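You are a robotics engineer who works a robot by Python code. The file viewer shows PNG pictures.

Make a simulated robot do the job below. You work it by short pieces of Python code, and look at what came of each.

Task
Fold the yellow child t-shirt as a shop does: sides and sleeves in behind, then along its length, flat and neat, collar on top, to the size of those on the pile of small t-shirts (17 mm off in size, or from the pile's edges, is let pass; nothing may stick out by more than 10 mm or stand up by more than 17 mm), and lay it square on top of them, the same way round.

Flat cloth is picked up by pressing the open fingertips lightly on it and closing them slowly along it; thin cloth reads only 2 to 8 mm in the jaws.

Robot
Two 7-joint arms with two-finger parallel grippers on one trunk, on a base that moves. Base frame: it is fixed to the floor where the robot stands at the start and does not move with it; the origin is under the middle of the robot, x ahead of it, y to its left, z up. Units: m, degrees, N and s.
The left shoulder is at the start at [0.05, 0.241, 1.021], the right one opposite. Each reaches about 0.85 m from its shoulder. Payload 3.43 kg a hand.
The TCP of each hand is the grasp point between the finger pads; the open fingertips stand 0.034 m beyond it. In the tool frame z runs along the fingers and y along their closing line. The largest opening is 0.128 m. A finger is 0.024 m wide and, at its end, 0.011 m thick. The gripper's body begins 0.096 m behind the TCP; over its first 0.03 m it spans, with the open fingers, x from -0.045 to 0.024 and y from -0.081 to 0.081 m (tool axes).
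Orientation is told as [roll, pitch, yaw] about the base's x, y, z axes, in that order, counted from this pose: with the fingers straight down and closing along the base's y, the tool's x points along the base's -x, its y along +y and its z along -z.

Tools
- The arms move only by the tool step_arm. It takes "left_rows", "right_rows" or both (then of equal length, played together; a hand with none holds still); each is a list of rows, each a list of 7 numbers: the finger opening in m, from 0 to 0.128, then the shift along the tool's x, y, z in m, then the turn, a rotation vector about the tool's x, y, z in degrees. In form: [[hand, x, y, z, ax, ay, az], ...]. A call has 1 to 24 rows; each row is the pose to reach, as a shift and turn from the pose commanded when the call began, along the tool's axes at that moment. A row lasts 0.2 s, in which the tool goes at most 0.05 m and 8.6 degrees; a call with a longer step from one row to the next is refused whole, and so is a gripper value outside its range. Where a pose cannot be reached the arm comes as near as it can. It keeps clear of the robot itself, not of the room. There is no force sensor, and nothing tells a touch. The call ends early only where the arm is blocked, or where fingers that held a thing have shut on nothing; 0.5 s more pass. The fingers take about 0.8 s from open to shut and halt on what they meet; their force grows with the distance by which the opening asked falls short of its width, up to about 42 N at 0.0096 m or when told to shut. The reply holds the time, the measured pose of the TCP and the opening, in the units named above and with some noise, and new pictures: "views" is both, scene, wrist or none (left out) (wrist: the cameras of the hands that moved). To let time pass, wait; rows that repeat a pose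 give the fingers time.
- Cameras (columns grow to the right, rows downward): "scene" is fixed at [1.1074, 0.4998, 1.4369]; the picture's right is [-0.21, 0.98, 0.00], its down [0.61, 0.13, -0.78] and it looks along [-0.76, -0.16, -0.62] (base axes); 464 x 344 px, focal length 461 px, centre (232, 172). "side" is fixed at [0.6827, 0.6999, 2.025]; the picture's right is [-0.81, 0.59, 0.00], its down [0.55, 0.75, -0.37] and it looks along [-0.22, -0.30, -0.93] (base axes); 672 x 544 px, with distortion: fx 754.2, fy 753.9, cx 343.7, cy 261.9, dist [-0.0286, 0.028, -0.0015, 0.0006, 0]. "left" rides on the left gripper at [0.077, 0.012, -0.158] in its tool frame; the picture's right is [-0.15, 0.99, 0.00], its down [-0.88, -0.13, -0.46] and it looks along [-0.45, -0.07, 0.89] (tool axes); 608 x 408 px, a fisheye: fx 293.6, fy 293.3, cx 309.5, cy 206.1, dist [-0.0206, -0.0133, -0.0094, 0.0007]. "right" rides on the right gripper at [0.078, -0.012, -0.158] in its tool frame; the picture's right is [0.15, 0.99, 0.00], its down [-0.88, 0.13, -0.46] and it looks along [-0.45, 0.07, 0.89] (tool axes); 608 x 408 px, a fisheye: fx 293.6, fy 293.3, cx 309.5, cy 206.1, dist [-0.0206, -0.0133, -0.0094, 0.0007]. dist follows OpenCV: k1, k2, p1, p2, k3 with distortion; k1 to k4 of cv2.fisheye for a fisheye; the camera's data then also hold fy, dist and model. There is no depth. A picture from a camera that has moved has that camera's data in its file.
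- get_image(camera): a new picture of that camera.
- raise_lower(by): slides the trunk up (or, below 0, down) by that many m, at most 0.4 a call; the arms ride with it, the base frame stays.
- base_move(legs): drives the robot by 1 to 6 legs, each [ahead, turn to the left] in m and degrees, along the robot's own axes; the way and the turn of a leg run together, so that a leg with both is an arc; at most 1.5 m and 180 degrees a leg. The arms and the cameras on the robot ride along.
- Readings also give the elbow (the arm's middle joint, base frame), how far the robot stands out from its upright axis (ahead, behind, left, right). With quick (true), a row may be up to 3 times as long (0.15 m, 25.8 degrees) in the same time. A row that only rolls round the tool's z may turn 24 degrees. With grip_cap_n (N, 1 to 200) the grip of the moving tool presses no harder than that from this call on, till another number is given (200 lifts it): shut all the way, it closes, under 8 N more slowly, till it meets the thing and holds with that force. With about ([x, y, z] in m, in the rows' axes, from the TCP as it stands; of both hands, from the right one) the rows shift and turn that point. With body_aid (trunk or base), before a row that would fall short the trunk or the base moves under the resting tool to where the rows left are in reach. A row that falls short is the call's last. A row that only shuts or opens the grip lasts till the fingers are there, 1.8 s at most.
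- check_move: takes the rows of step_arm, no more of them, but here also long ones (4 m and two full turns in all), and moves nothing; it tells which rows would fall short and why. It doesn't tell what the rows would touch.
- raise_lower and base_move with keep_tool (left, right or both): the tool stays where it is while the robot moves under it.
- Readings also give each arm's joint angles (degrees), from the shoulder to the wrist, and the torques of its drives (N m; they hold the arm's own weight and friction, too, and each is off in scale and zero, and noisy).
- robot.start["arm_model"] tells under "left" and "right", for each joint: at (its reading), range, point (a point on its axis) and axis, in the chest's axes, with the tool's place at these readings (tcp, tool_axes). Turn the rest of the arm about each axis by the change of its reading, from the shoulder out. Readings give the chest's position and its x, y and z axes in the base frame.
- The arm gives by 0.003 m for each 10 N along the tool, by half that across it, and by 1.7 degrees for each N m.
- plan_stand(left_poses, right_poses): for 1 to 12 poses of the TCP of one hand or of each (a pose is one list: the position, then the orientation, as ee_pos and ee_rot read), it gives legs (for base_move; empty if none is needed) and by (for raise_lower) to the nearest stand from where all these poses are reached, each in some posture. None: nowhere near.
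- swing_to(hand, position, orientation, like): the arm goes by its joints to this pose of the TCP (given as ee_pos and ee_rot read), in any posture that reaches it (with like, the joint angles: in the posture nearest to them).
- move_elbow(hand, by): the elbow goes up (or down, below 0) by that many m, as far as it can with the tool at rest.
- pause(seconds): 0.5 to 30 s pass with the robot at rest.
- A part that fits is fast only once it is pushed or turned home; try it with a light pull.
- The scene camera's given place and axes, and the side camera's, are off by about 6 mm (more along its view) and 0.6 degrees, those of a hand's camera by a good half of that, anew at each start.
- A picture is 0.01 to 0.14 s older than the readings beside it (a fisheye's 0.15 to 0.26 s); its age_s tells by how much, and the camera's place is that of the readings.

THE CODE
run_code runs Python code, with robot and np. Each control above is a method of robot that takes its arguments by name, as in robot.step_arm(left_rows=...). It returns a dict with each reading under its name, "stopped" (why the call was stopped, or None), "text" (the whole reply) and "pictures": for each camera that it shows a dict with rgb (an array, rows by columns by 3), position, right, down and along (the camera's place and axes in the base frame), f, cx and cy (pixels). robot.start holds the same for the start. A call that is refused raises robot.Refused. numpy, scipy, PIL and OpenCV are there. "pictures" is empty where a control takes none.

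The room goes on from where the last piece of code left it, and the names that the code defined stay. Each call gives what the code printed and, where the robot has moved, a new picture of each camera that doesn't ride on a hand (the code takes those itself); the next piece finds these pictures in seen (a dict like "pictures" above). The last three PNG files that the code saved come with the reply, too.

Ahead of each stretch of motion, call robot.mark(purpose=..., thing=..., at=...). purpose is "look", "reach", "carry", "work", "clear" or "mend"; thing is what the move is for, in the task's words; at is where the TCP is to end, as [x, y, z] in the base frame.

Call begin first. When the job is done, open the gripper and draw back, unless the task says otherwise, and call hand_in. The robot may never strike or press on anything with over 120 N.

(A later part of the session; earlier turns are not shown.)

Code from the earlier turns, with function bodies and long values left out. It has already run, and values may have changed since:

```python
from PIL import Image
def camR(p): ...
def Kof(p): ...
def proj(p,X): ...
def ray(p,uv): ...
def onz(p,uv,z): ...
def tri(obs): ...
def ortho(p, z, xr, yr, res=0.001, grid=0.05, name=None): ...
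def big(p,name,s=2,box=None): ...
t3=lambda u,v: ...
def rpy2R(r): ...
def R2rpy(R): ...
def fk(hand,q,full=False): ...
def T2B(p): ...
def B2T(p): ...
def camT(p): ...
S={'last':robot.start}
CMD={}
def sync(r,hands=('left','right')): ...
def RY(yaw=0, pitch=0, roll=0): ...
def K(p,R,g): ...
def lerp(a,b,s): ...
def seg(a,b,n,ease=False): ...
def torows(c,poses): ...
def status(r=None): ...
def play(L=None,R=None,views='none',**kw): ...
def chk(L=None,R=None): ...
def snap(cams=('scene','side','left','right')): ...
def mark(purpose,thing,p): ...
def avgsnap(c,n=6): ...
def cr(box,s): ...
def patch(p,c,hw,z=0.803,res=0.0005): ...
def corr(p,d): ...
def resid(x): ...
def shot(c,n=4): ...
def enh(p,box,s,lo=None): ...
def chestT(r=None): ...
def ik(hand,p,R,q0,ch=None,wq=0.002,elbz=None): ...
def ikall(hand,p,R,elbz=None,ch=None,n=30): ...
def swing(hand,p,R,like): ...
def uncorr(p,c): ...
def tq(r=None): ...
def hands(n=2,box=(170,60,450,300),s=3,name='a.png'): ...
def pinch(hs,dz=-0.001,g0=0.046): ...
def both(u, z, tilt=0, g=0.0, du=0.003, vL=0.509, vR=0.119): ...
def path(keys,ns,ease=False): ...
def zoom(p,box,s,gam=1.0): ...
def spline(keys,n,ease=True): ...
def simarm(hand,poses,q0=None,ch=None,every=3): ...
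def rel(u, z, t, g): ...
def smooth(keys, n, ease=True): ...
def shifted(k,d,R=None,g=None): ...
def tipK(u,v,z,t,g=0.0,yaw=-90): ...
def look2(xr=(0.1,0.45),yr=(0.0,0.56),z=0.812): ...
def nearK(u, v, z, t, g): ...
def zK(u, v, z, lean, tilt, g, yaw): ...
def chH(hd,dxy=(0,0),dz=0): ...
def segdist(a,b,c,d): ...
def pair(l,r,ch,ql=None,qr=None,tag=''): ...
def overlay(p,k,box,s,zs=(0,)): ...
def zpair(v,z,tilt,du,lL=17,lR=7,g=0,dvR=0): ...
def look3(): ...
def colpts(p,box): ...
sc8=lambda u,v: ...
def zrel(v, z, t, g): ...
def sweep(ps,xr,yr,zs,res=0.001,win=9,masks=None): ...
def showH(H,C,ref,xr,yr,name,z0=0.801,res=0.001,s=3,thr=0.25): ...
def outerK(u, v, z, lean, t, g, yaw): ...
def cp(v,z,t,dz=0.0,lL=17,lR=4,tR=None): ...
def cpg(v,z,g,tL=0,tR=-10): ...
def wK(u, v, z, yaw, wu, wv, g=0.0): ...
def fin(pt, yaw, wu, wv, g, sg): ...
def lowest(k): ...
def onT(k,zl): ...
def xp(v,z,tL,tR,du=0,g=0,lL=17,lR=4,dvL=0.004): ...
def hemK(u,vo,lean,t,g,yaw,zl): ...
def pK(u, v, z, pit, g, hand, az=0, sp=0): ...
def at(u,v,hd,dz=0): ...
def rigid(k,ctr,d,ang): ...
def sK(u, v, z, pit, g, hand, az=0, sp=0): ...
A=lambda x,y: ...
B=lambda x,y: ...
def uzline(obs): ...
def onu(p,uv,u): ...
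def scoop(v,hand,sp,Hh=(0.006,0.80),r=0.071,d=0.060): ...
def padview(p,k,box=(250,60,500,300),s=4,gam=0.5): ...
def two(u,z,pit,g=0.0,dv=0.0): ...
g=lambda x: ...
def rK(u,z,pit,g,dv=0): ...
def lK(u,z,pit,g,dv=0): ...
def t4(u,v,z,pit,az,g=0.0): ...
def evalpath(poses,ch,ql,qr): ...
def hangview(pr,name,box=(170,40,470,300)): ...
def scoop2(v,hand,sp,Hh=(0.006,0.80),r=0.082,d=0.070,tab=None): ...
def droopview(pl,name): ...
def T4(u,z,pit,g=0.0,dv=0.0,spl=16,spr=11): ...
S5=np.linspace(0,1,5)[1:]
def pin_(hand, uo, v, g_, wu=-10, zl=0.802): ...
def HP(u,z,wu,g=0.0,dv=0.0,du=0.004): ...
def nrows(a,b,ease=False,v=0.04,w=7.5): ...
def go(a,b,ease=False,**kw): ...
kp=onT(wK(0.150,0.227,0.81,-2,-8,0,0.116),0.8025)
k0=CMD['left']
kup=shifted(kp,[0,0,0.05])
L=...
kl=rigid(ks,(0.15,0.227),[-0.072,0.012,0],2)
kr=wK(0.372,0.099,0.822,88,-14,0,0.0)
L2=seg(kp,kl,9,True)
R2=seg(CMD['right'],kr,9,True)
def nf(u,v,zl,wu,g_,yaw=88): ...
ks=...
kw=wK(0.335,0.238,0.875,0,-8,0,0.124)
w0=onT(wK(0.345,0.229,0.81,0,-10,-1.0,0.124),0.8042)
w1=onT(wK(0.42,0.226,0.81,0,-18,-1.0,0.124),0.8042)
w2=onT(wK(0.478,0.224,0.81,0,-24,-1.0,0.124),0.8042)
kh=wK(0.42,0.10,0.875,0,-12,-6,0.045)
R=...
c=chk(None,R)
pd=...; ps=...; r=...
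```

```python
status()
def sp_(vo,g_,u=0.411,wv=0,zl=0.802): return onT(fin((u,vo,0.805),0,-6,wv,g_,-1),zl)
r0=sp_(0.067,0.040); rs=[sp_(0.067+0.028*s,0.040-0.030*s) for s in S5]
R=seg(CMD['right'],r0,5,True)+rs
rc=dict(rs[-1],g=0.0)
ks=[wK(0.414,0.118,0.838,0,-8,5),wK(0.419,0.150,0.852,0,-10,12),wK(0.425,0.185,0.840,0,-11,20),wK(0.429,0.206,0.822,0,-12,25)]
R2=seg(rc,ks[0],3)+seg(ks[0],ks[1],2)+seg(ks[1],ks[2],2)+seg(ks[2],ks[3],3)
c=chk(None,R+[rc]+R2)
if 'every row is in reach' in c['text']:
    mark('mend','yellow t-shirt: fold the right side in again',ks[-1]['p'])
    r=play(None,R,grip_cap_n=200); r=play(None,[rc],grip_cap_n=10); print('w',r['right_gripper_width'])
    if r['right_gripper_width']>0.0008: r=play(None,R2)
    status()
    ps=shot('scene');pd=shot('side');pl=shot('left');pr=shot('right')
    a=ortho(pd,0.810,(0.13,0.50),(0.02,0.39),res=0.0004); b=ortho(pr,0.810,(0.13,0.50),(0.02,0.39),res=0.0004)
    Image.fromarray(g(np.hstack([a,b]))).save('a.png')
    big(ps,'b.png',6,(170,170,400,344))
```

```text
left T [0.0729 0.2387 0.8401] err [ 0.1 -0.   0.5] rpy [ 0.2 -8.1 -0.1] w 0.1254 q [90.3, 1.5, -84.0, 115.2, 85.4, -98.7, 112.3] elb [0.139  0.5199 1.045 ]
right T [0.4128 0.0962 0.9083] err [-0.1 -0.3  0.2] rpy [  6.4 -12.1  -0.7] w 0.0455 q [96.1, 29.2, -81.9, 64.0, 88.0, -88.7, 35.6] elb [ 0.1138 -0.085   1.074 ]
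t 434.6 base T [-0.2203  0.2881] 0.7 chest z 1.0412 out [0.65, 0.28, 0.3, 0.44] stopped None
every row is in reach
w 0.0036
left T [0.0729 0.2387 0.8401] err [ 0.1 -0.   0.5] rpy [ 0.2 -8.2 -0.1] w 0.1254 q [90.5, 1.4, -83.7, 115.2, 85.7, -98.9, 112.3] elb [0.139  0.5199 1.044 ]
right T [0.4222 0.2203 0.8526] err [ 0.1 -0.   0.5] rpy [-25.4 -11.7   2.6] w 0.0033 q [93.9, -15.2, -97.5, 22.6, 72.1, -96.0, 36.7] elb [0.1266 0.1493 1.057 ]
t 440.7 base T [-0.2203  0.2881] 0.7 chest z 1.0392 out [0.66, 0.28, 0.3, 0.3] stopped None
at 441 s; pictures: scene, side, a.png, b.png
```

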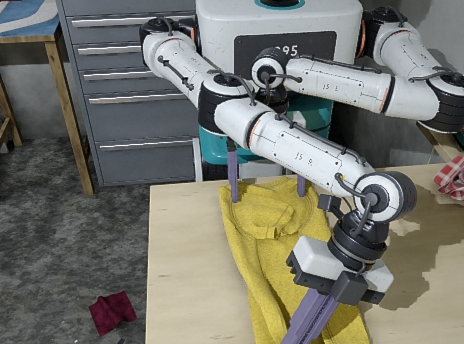

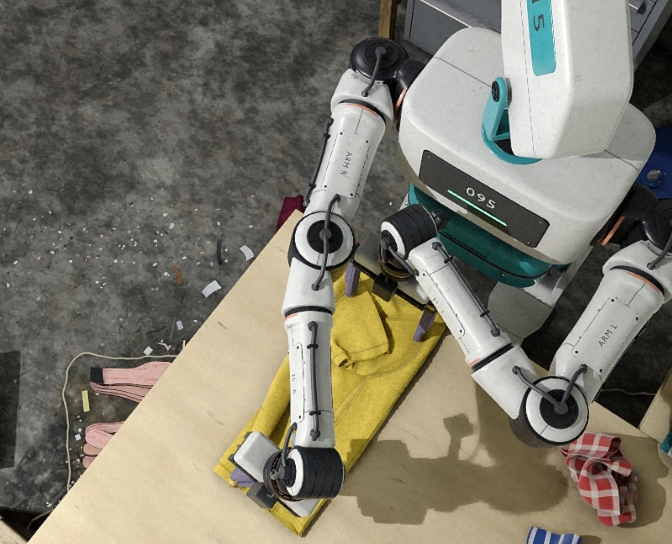

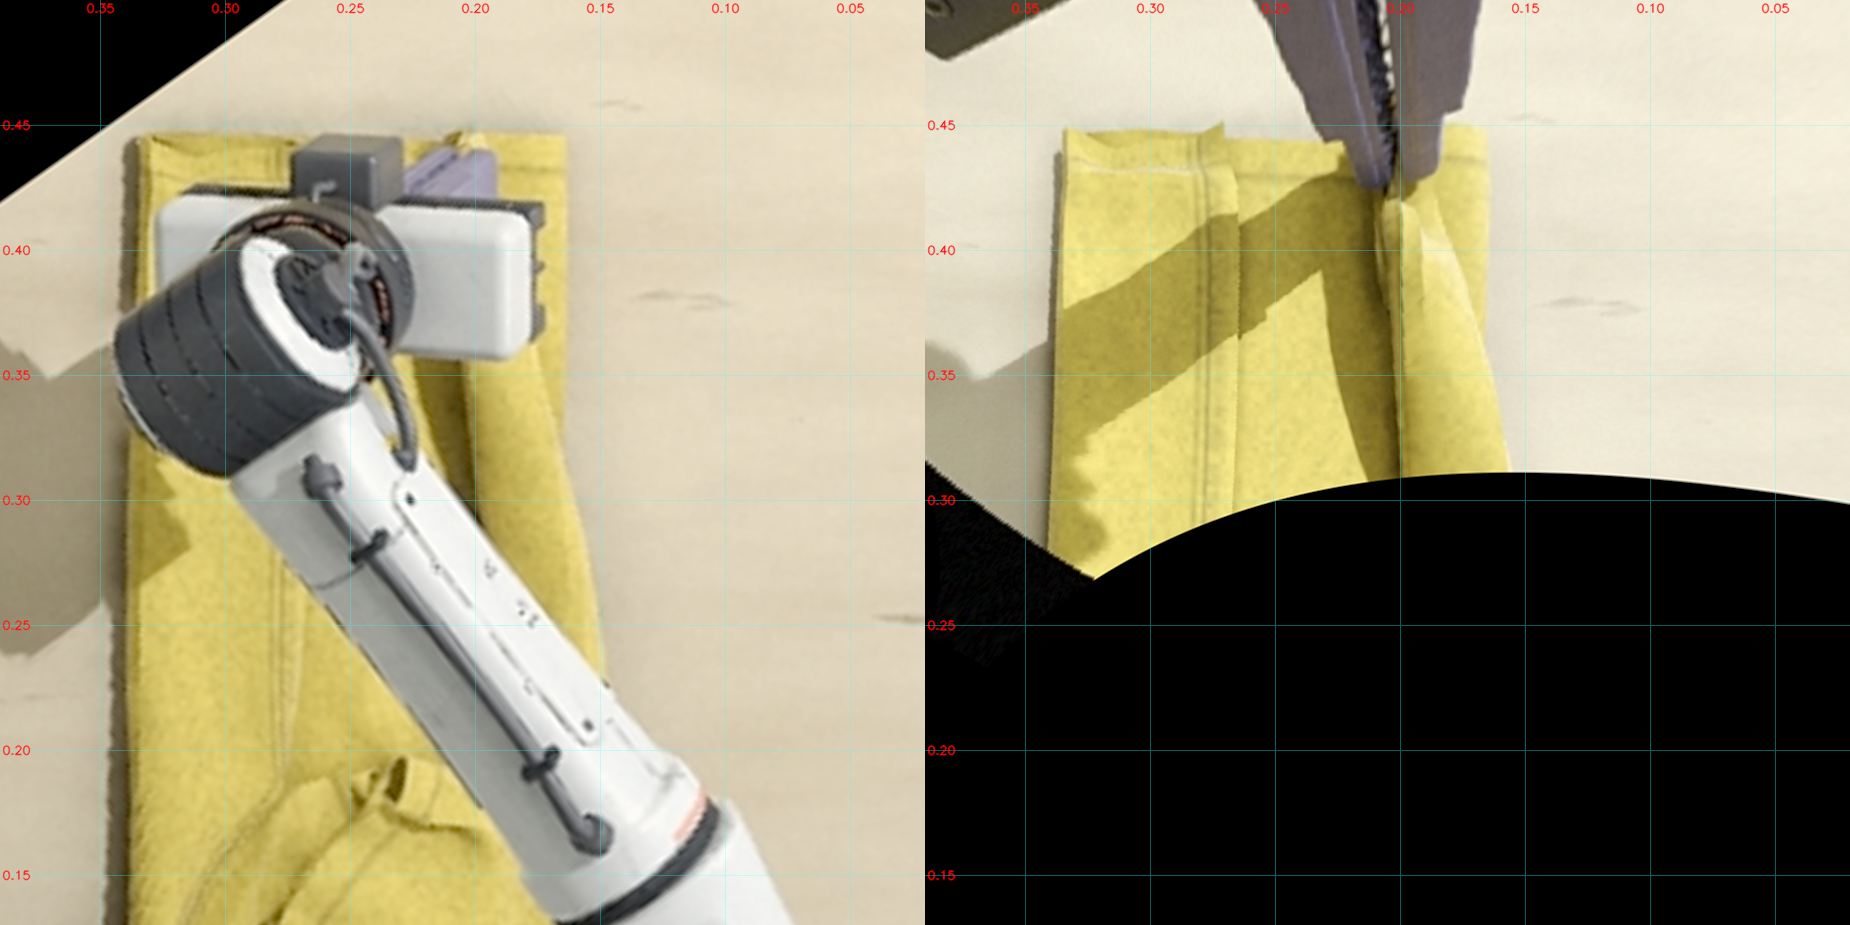

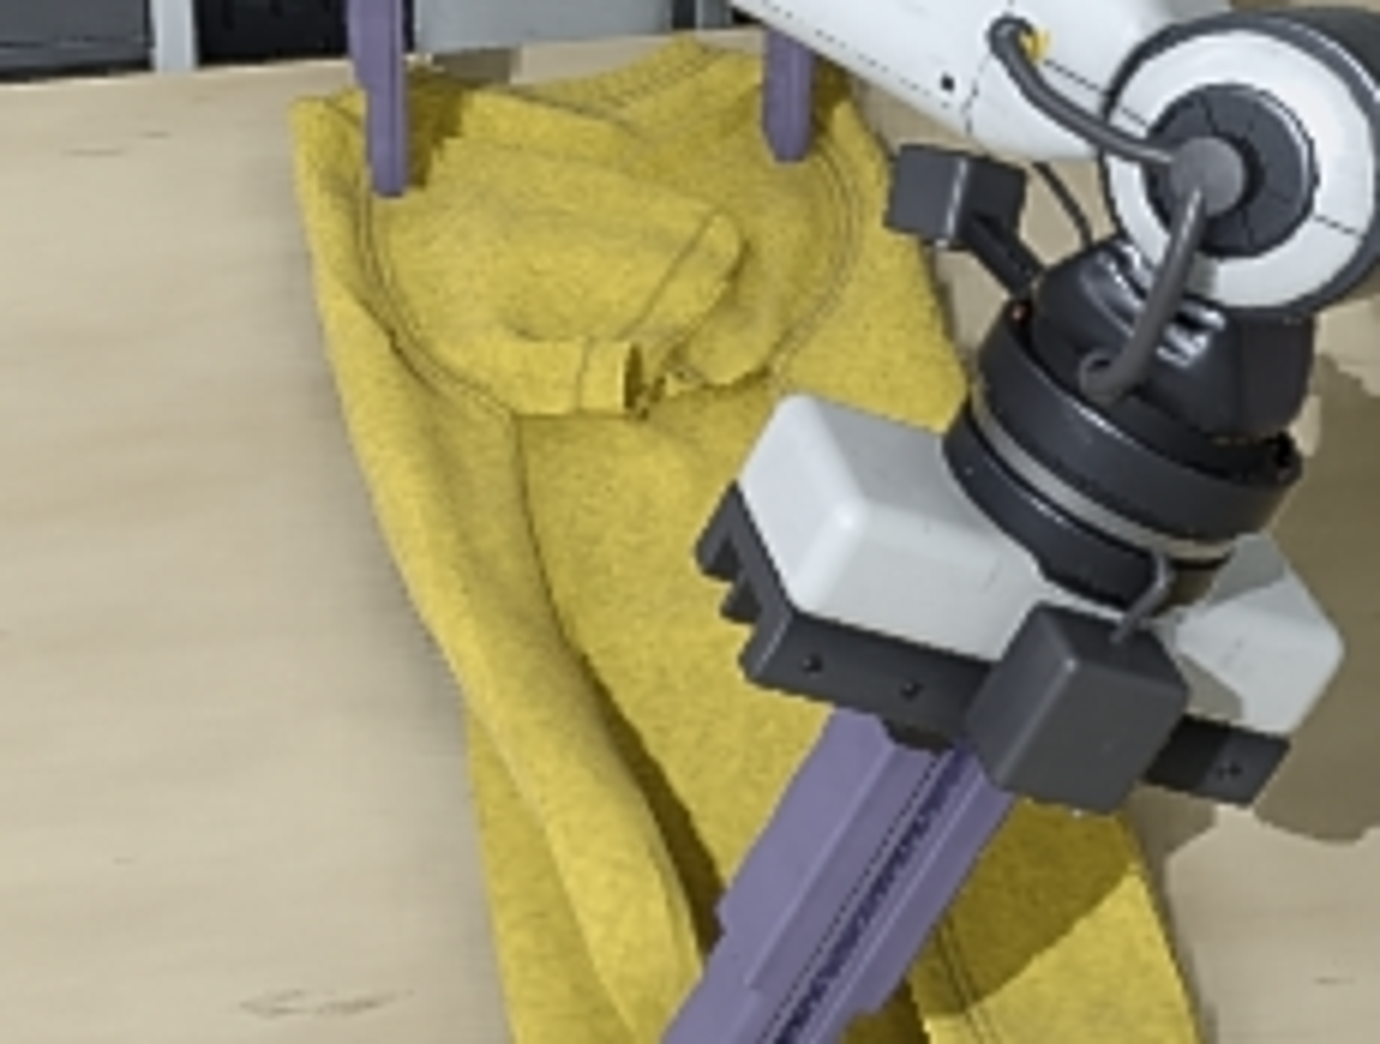

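```python
def tf(u,v,zl,wu,wv,g_): return onT(fin((u,v,0.81),0,wu,wv,g_,-1),zl)
ks=[wK(0.429,0.207,0.819,0,-14,14,0.0),tf(0.429,0.203,0.814,-15,4,0.026),tf(0.430,0.238,0.812,-16,-2,0.026),tf(0.43,0.243,0.85,-16,-4,0.03),wK(0.33,0.08,0.89,0,-6,-14,0.03)]
R=seg(CMD['right'],ks[0],2)+seg(ks[0],ks[1],3)+seg(ks[1],ks[2],3)+seg(ks[2],ks[3],2)+go(ks[3],ks[4],True)
c=chk(None,R)
if 'every row is in reach' in c['text']:
    mark('mend','yellow t-shirt: let the right flap go',ks[2]['p'])
    r=play(None,R,grip_cap_n=200); status()
    ps=shot('scene');pd=shot('side');pl=shot('left');pr=shot('right')
    xr=(0.06,0.47); yr=(0.10,0.38)
    H,C=sweep([pd,ps,pr],xr,yr,np.arange(0.798,0.86,0.002),win=11); showH(H,C,pd,xr,yr,'a.png',thr=0.2,s=3)
    big(ps,'b.png',6,(170,170,400,344)); big(pr,'c.png',2)
```

```text
every row is in reach
left T [0.0729 0.2388 0.8401] err [0.1 0.1 0.5] rpy [ 0.2 -8.1 -0.1] w 0.1254 q [90.2, 1.5, -84.1, 115.2, 85.3, -98.6, 112.3] elb [0.139  0.5199 1.045 ]
right T [0.3263 0.0721 0.9229] err [-0.1  0.3  0.1] rpy [14.1 -6.  -0.9] w 0.0304 q [93.3, 44.5, -75.1, 83.7, 97.3, -93.6, 41.6] elb [ 0.0701 -0.1546  1.061 ]
t 444.6 base T [-0.2203  0.2881] 0.7 chest z 1.0418 out [0.58, 0.28, 0.3, 0.51] stopped None
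at 445 s; pictures: scene, side, a.png, b.png, c.png
```

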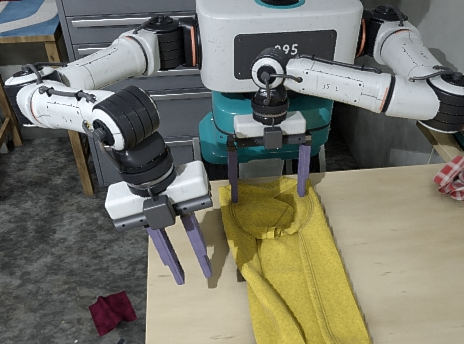

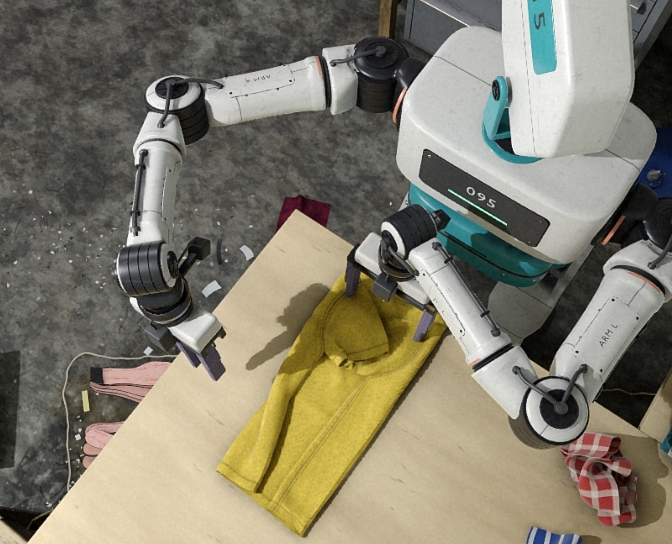

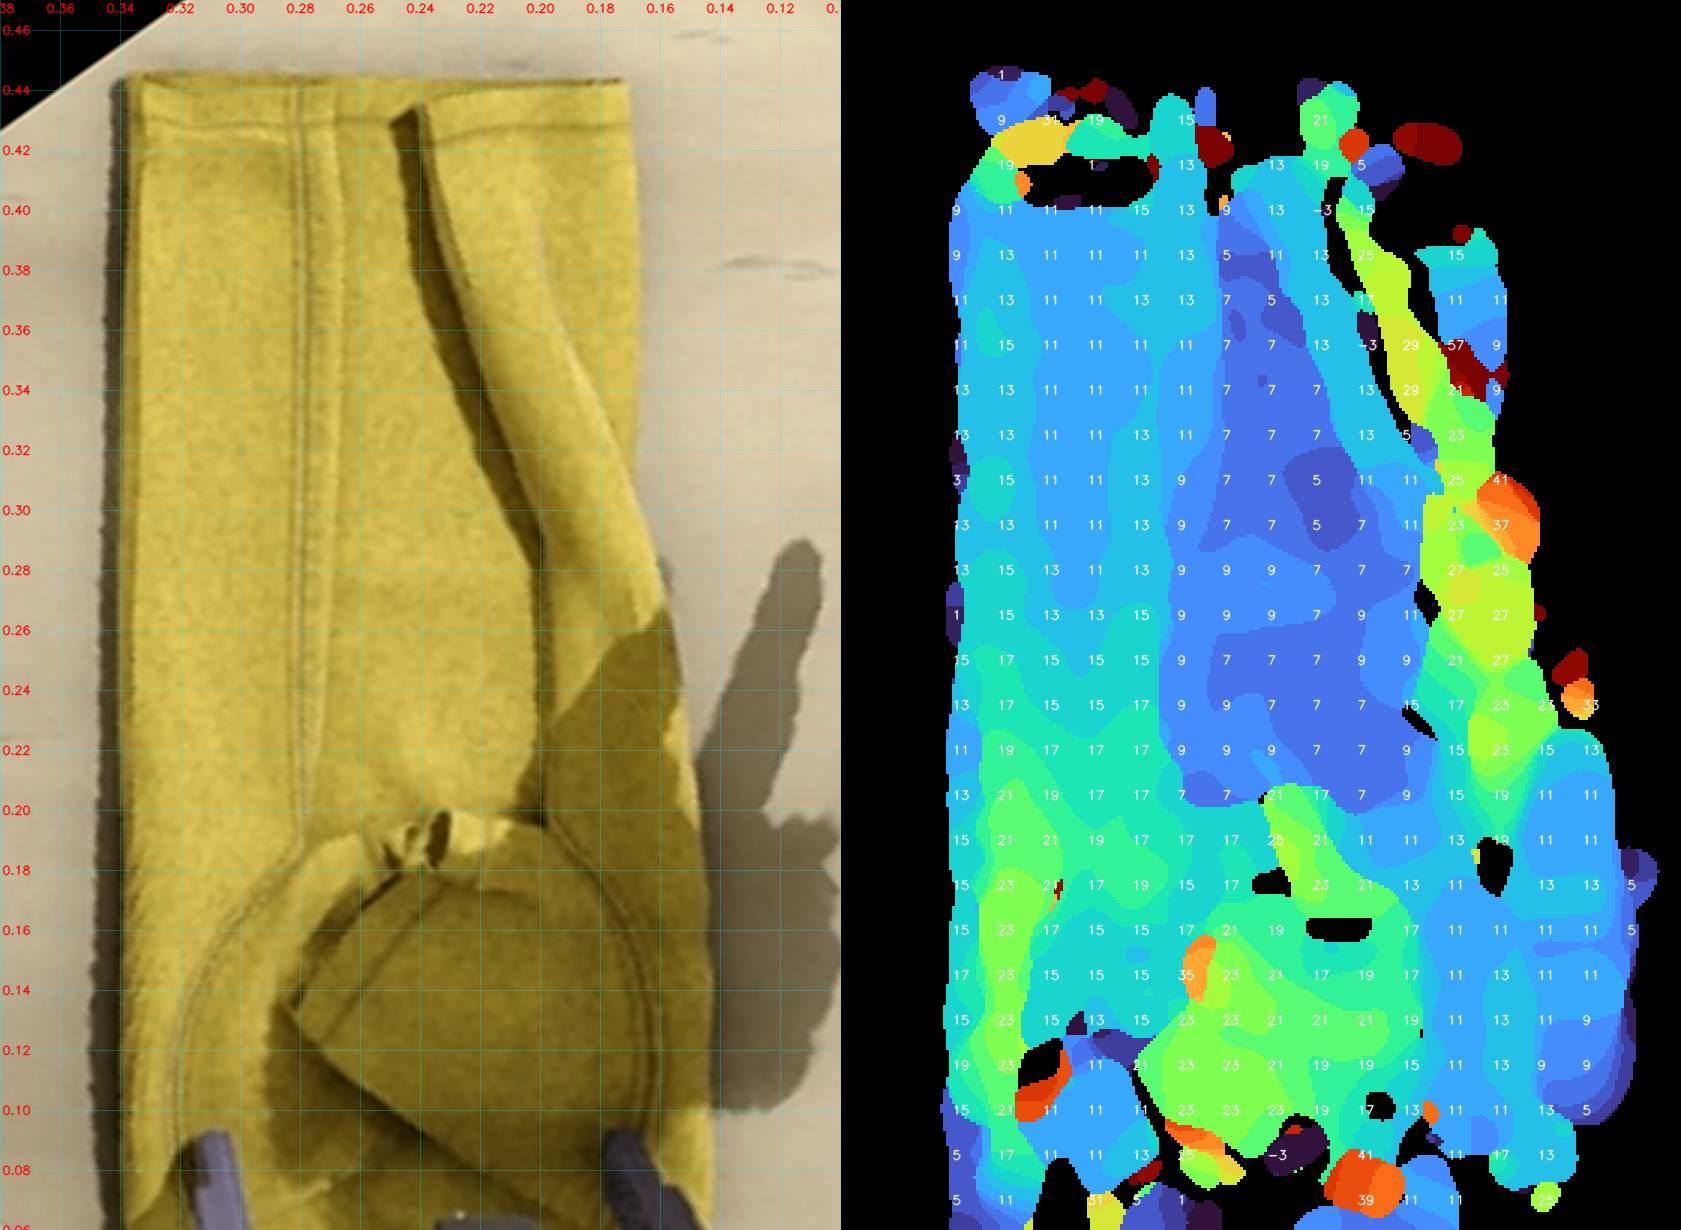

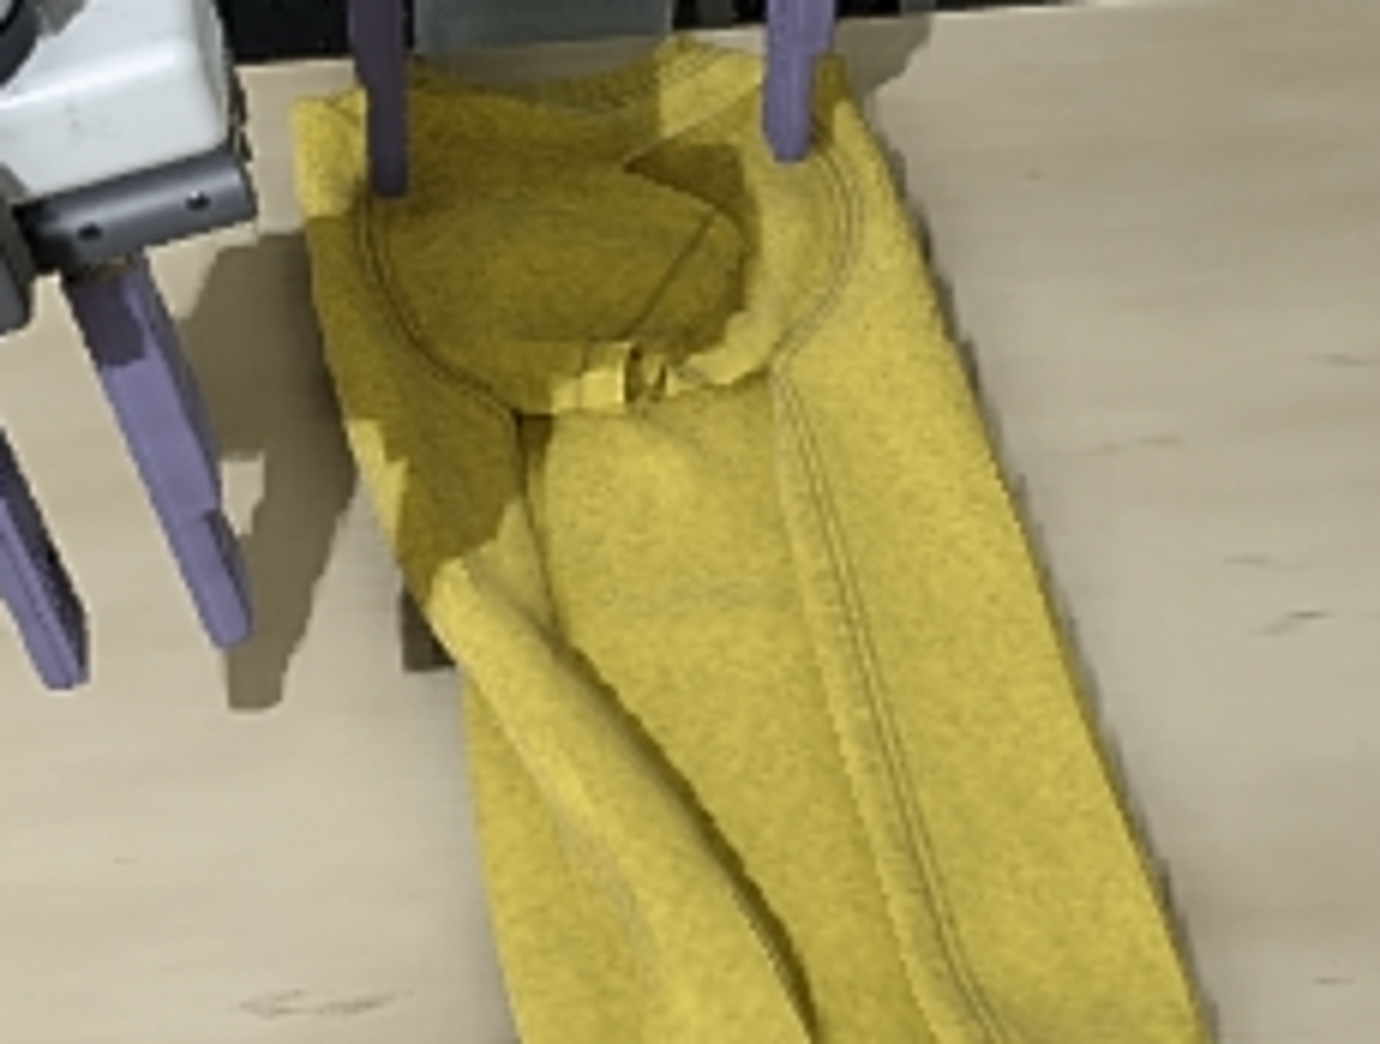

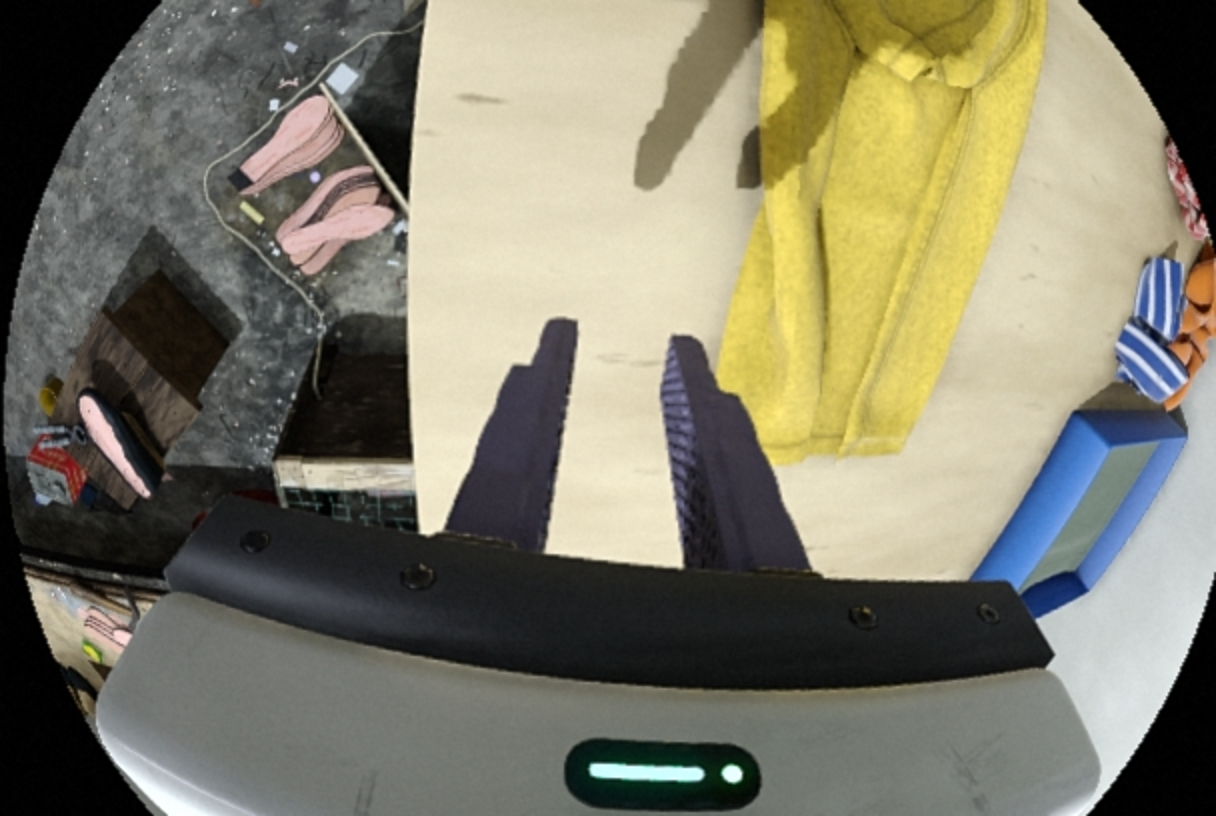

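```python
def spread(u,vi,g_,dz=0.0055,zl=0.8025,wu=-3,tmax=14):
    # outer (-v) finger's inner edge at vi; the other finger rides dz higher
    t=min(tmax,np.degrees(np.arctan2(dz,g_+0.011)))
    return onT(fin((u,vi,0.805),0,wu,-t,g_,-1),zl)
k0=spread(0.355,0.178,0.0)
R=go(CMD['right'],shifted(k0,[0,-0.003,0.04]),True)+seg(shifted(k0,[0,-0.003,0.04]),k0,4,True)
R+=[spread(0.355,0.178,g_) for g_ in (0.012,0.021,0.03,0.039,0.048,0.057,0.066,0.066)]
kup=shifted(R[-1],[0,-0.003,0.04]); R+=seg(R[-1],kup,2)+go(kup,wK(0.30,0.10,0.885,0,-4,-14,0.0),True)
c=chk(None,R)
if 'every row is in reach' in c['text']:
    mark('mend','yellow t-shirt: smooth the right flap',k0['p'])
    r=play(None,R,grip_cap_n=200); status()
    ps=shot('scene');pd=shot('side');pl=shot('left');pr=shot('right')
    H,C=sweep([pd,ps,pr],xr,yr,np.arange(0.798,0.86,0.002),win=11); showH(H,C,pd,xr,yr,'a.png',thr=0.2,s=3)
    big(ps,'b.png',6,(170,170,400,344))
```

```text
every row is in reach
left T [0.0729 0.2388 0.8401] err [0.1 0.1 0.5] rpy [ 0.2 -8.1 -0.1] w 0.1254 q [90.3, 1.5, -84.0, 115.2, 85.4, -98.7, 112.3] elb [0.139  0.5199 1.045 ]
right T [0.2973 0.0923 0.9175] err [-0.4  0.5 -0.4] rpy [14.1 -4.3 -0.6] w 0.0 q [93.4, 45.5, -75.9, 90.5, 99.1, -93.3, 47.5] elb [ 0.0666 -0.1587  1.06  ]
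t 449.7 base T [-0.2203  0.2881] 0.7 chest z 1.041 out [0.55, 0.28, 0.3, 0.52] stopped None
at 450 s; pictures: scene, side, a.png, b.png
```

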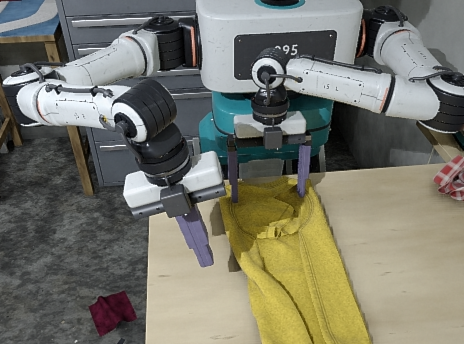

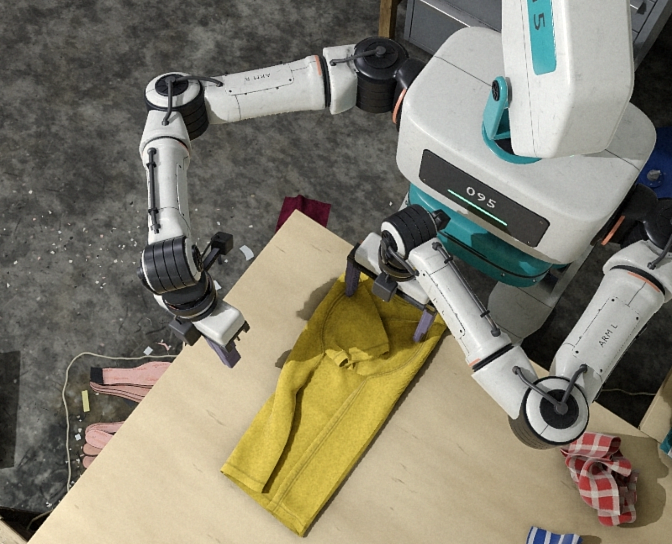

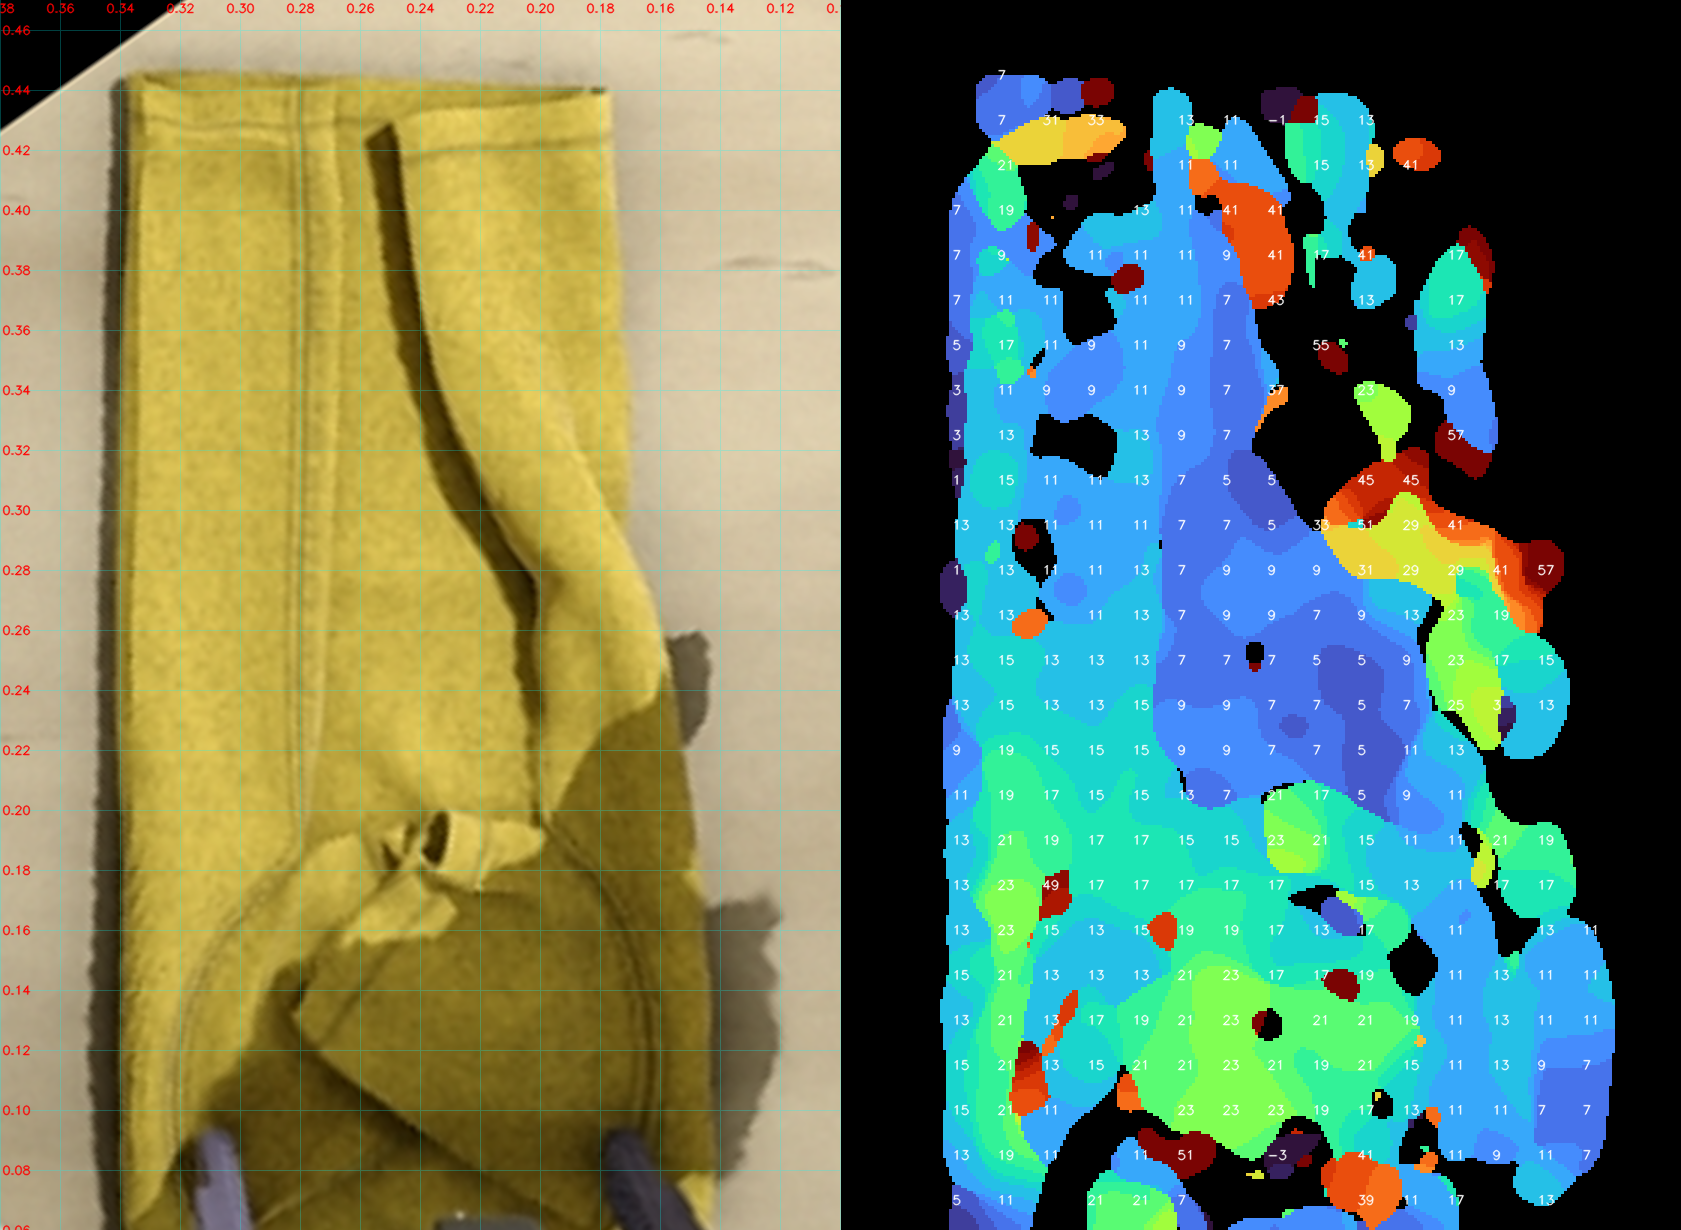

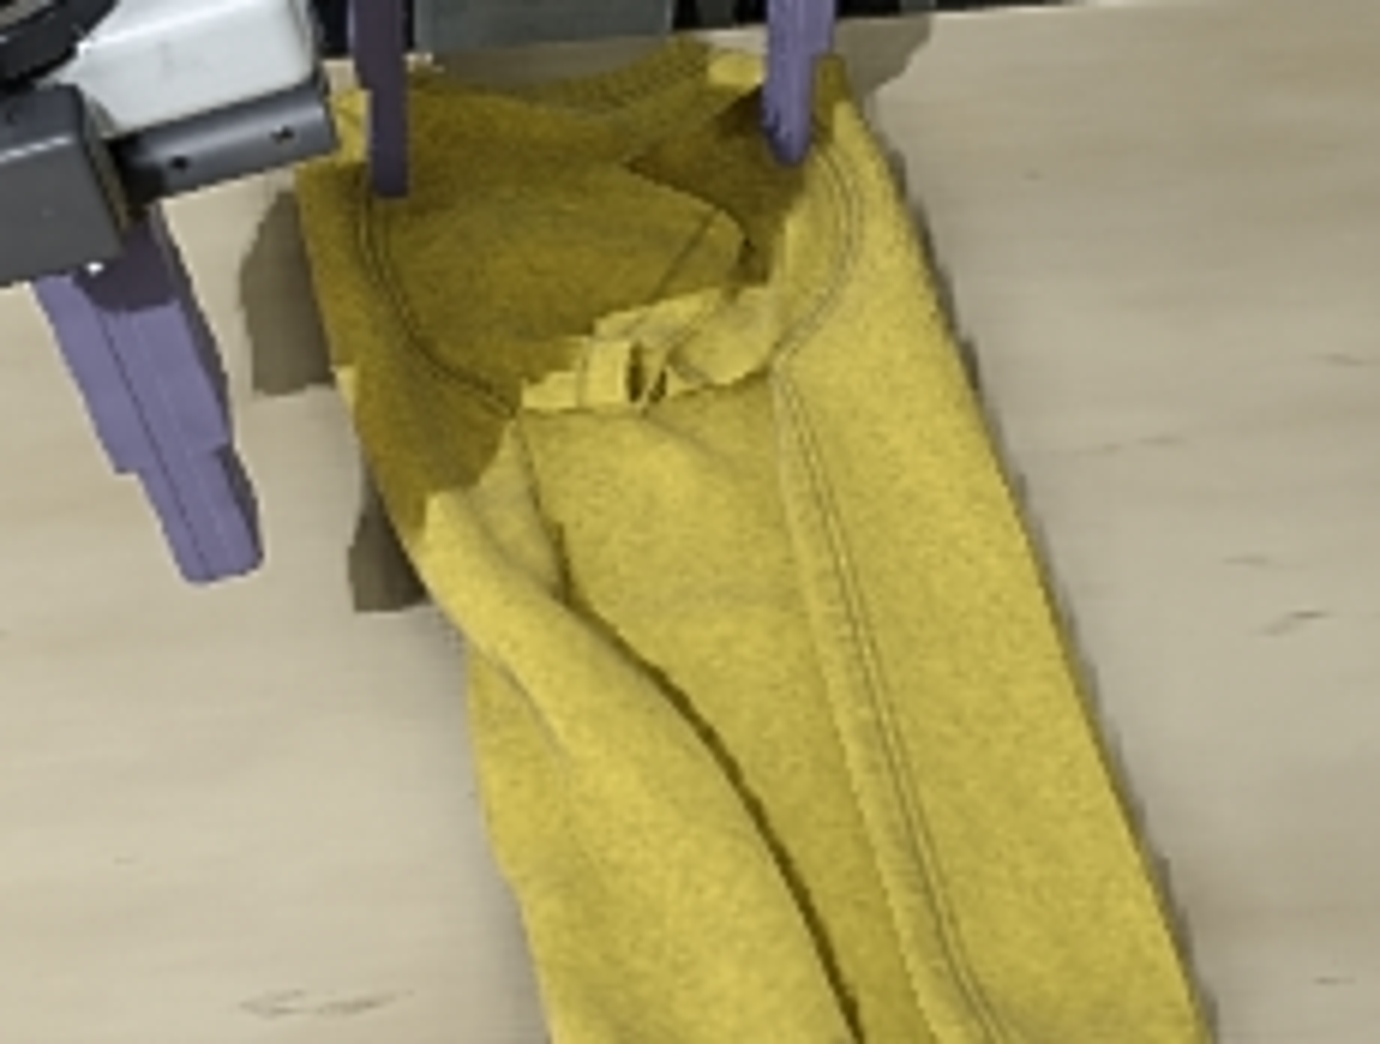

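```python
def wp(u,v,zl,wu,wv=0,g_=0.0,yaw=0): return onT(wK(u,v,0.81,yaw,wu,wv,g_),zl)
ks=[wp(0.228,0.184,0.8075,13),wp(0.29,0.196,0.8068,6),wp(0.36,0.216,0.8068,-4),wp(0.452,0.230,0.8068,-17)]
R=go(CMD['right'],shifted(ks[0],[0,-0.005,0.045]),True)+seg(shifted(ks[0],[0,-0.005,0.045]),ks[0],3,True)+seg(ks[0],ks[1],4)+seg(ks[1],ks[2],4)+seg(ks[2],ks[3],5)
kup=shifted(R[-1],[-0.003,-0.003,0.04]); R+=seg(R[-1],kup,2)+go(kup,wK(0.31,0.10,0.885,0,-4,-14,0.0),True)
c=chk(None,R)
if 'every row is in reach' in c['text']:
    mark('mend','yellow t-shirt: smooth the right flap',ks[-1]['p'])
    r=play(None,R,grip_cap_n=200); status()
    ps=shot('scene');pd=shot('side');pl=shot('left');pr=shot('right')
    H,C=sweep([pd,ps],xr,yr,np.arange(0.798,0.85,0.002),win=11); showH(H,C,pd,xr,yr,'a.png',thr=0.2,s=3)
    big(ps,'b.png',6,(170,170,400,344))
```

```text
every row is in reach
left T [0.073  0.2388 0.8401] err [0.2 0.  0.5] rpy [ 0.2 -8.1  0. ] w 0.1254 q [90.2, 1.5, -84.1, 115.3, 85.3, -98.6, 112.4] elb [0.139  0.5199 1.045 ]
right T [0.3078 0.0925 0.9176] err [ 0.2  0.7 -0.3] rpy [14.  -4.2 -0.5] w 0.0 q [96.9, 44.5, -81.3, 87.5, 101.4, -90.8, 45.4] elb [ 0.0692 -0.1543  1.073 ]
t 456.4 base T [-0.2203  0.2881] 0.7 chest z 1.0421 out [0.56, 0.28, 0.3, 0.51] stopped None
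at 456 s; pictures: scene, side, a.png, b.png
```

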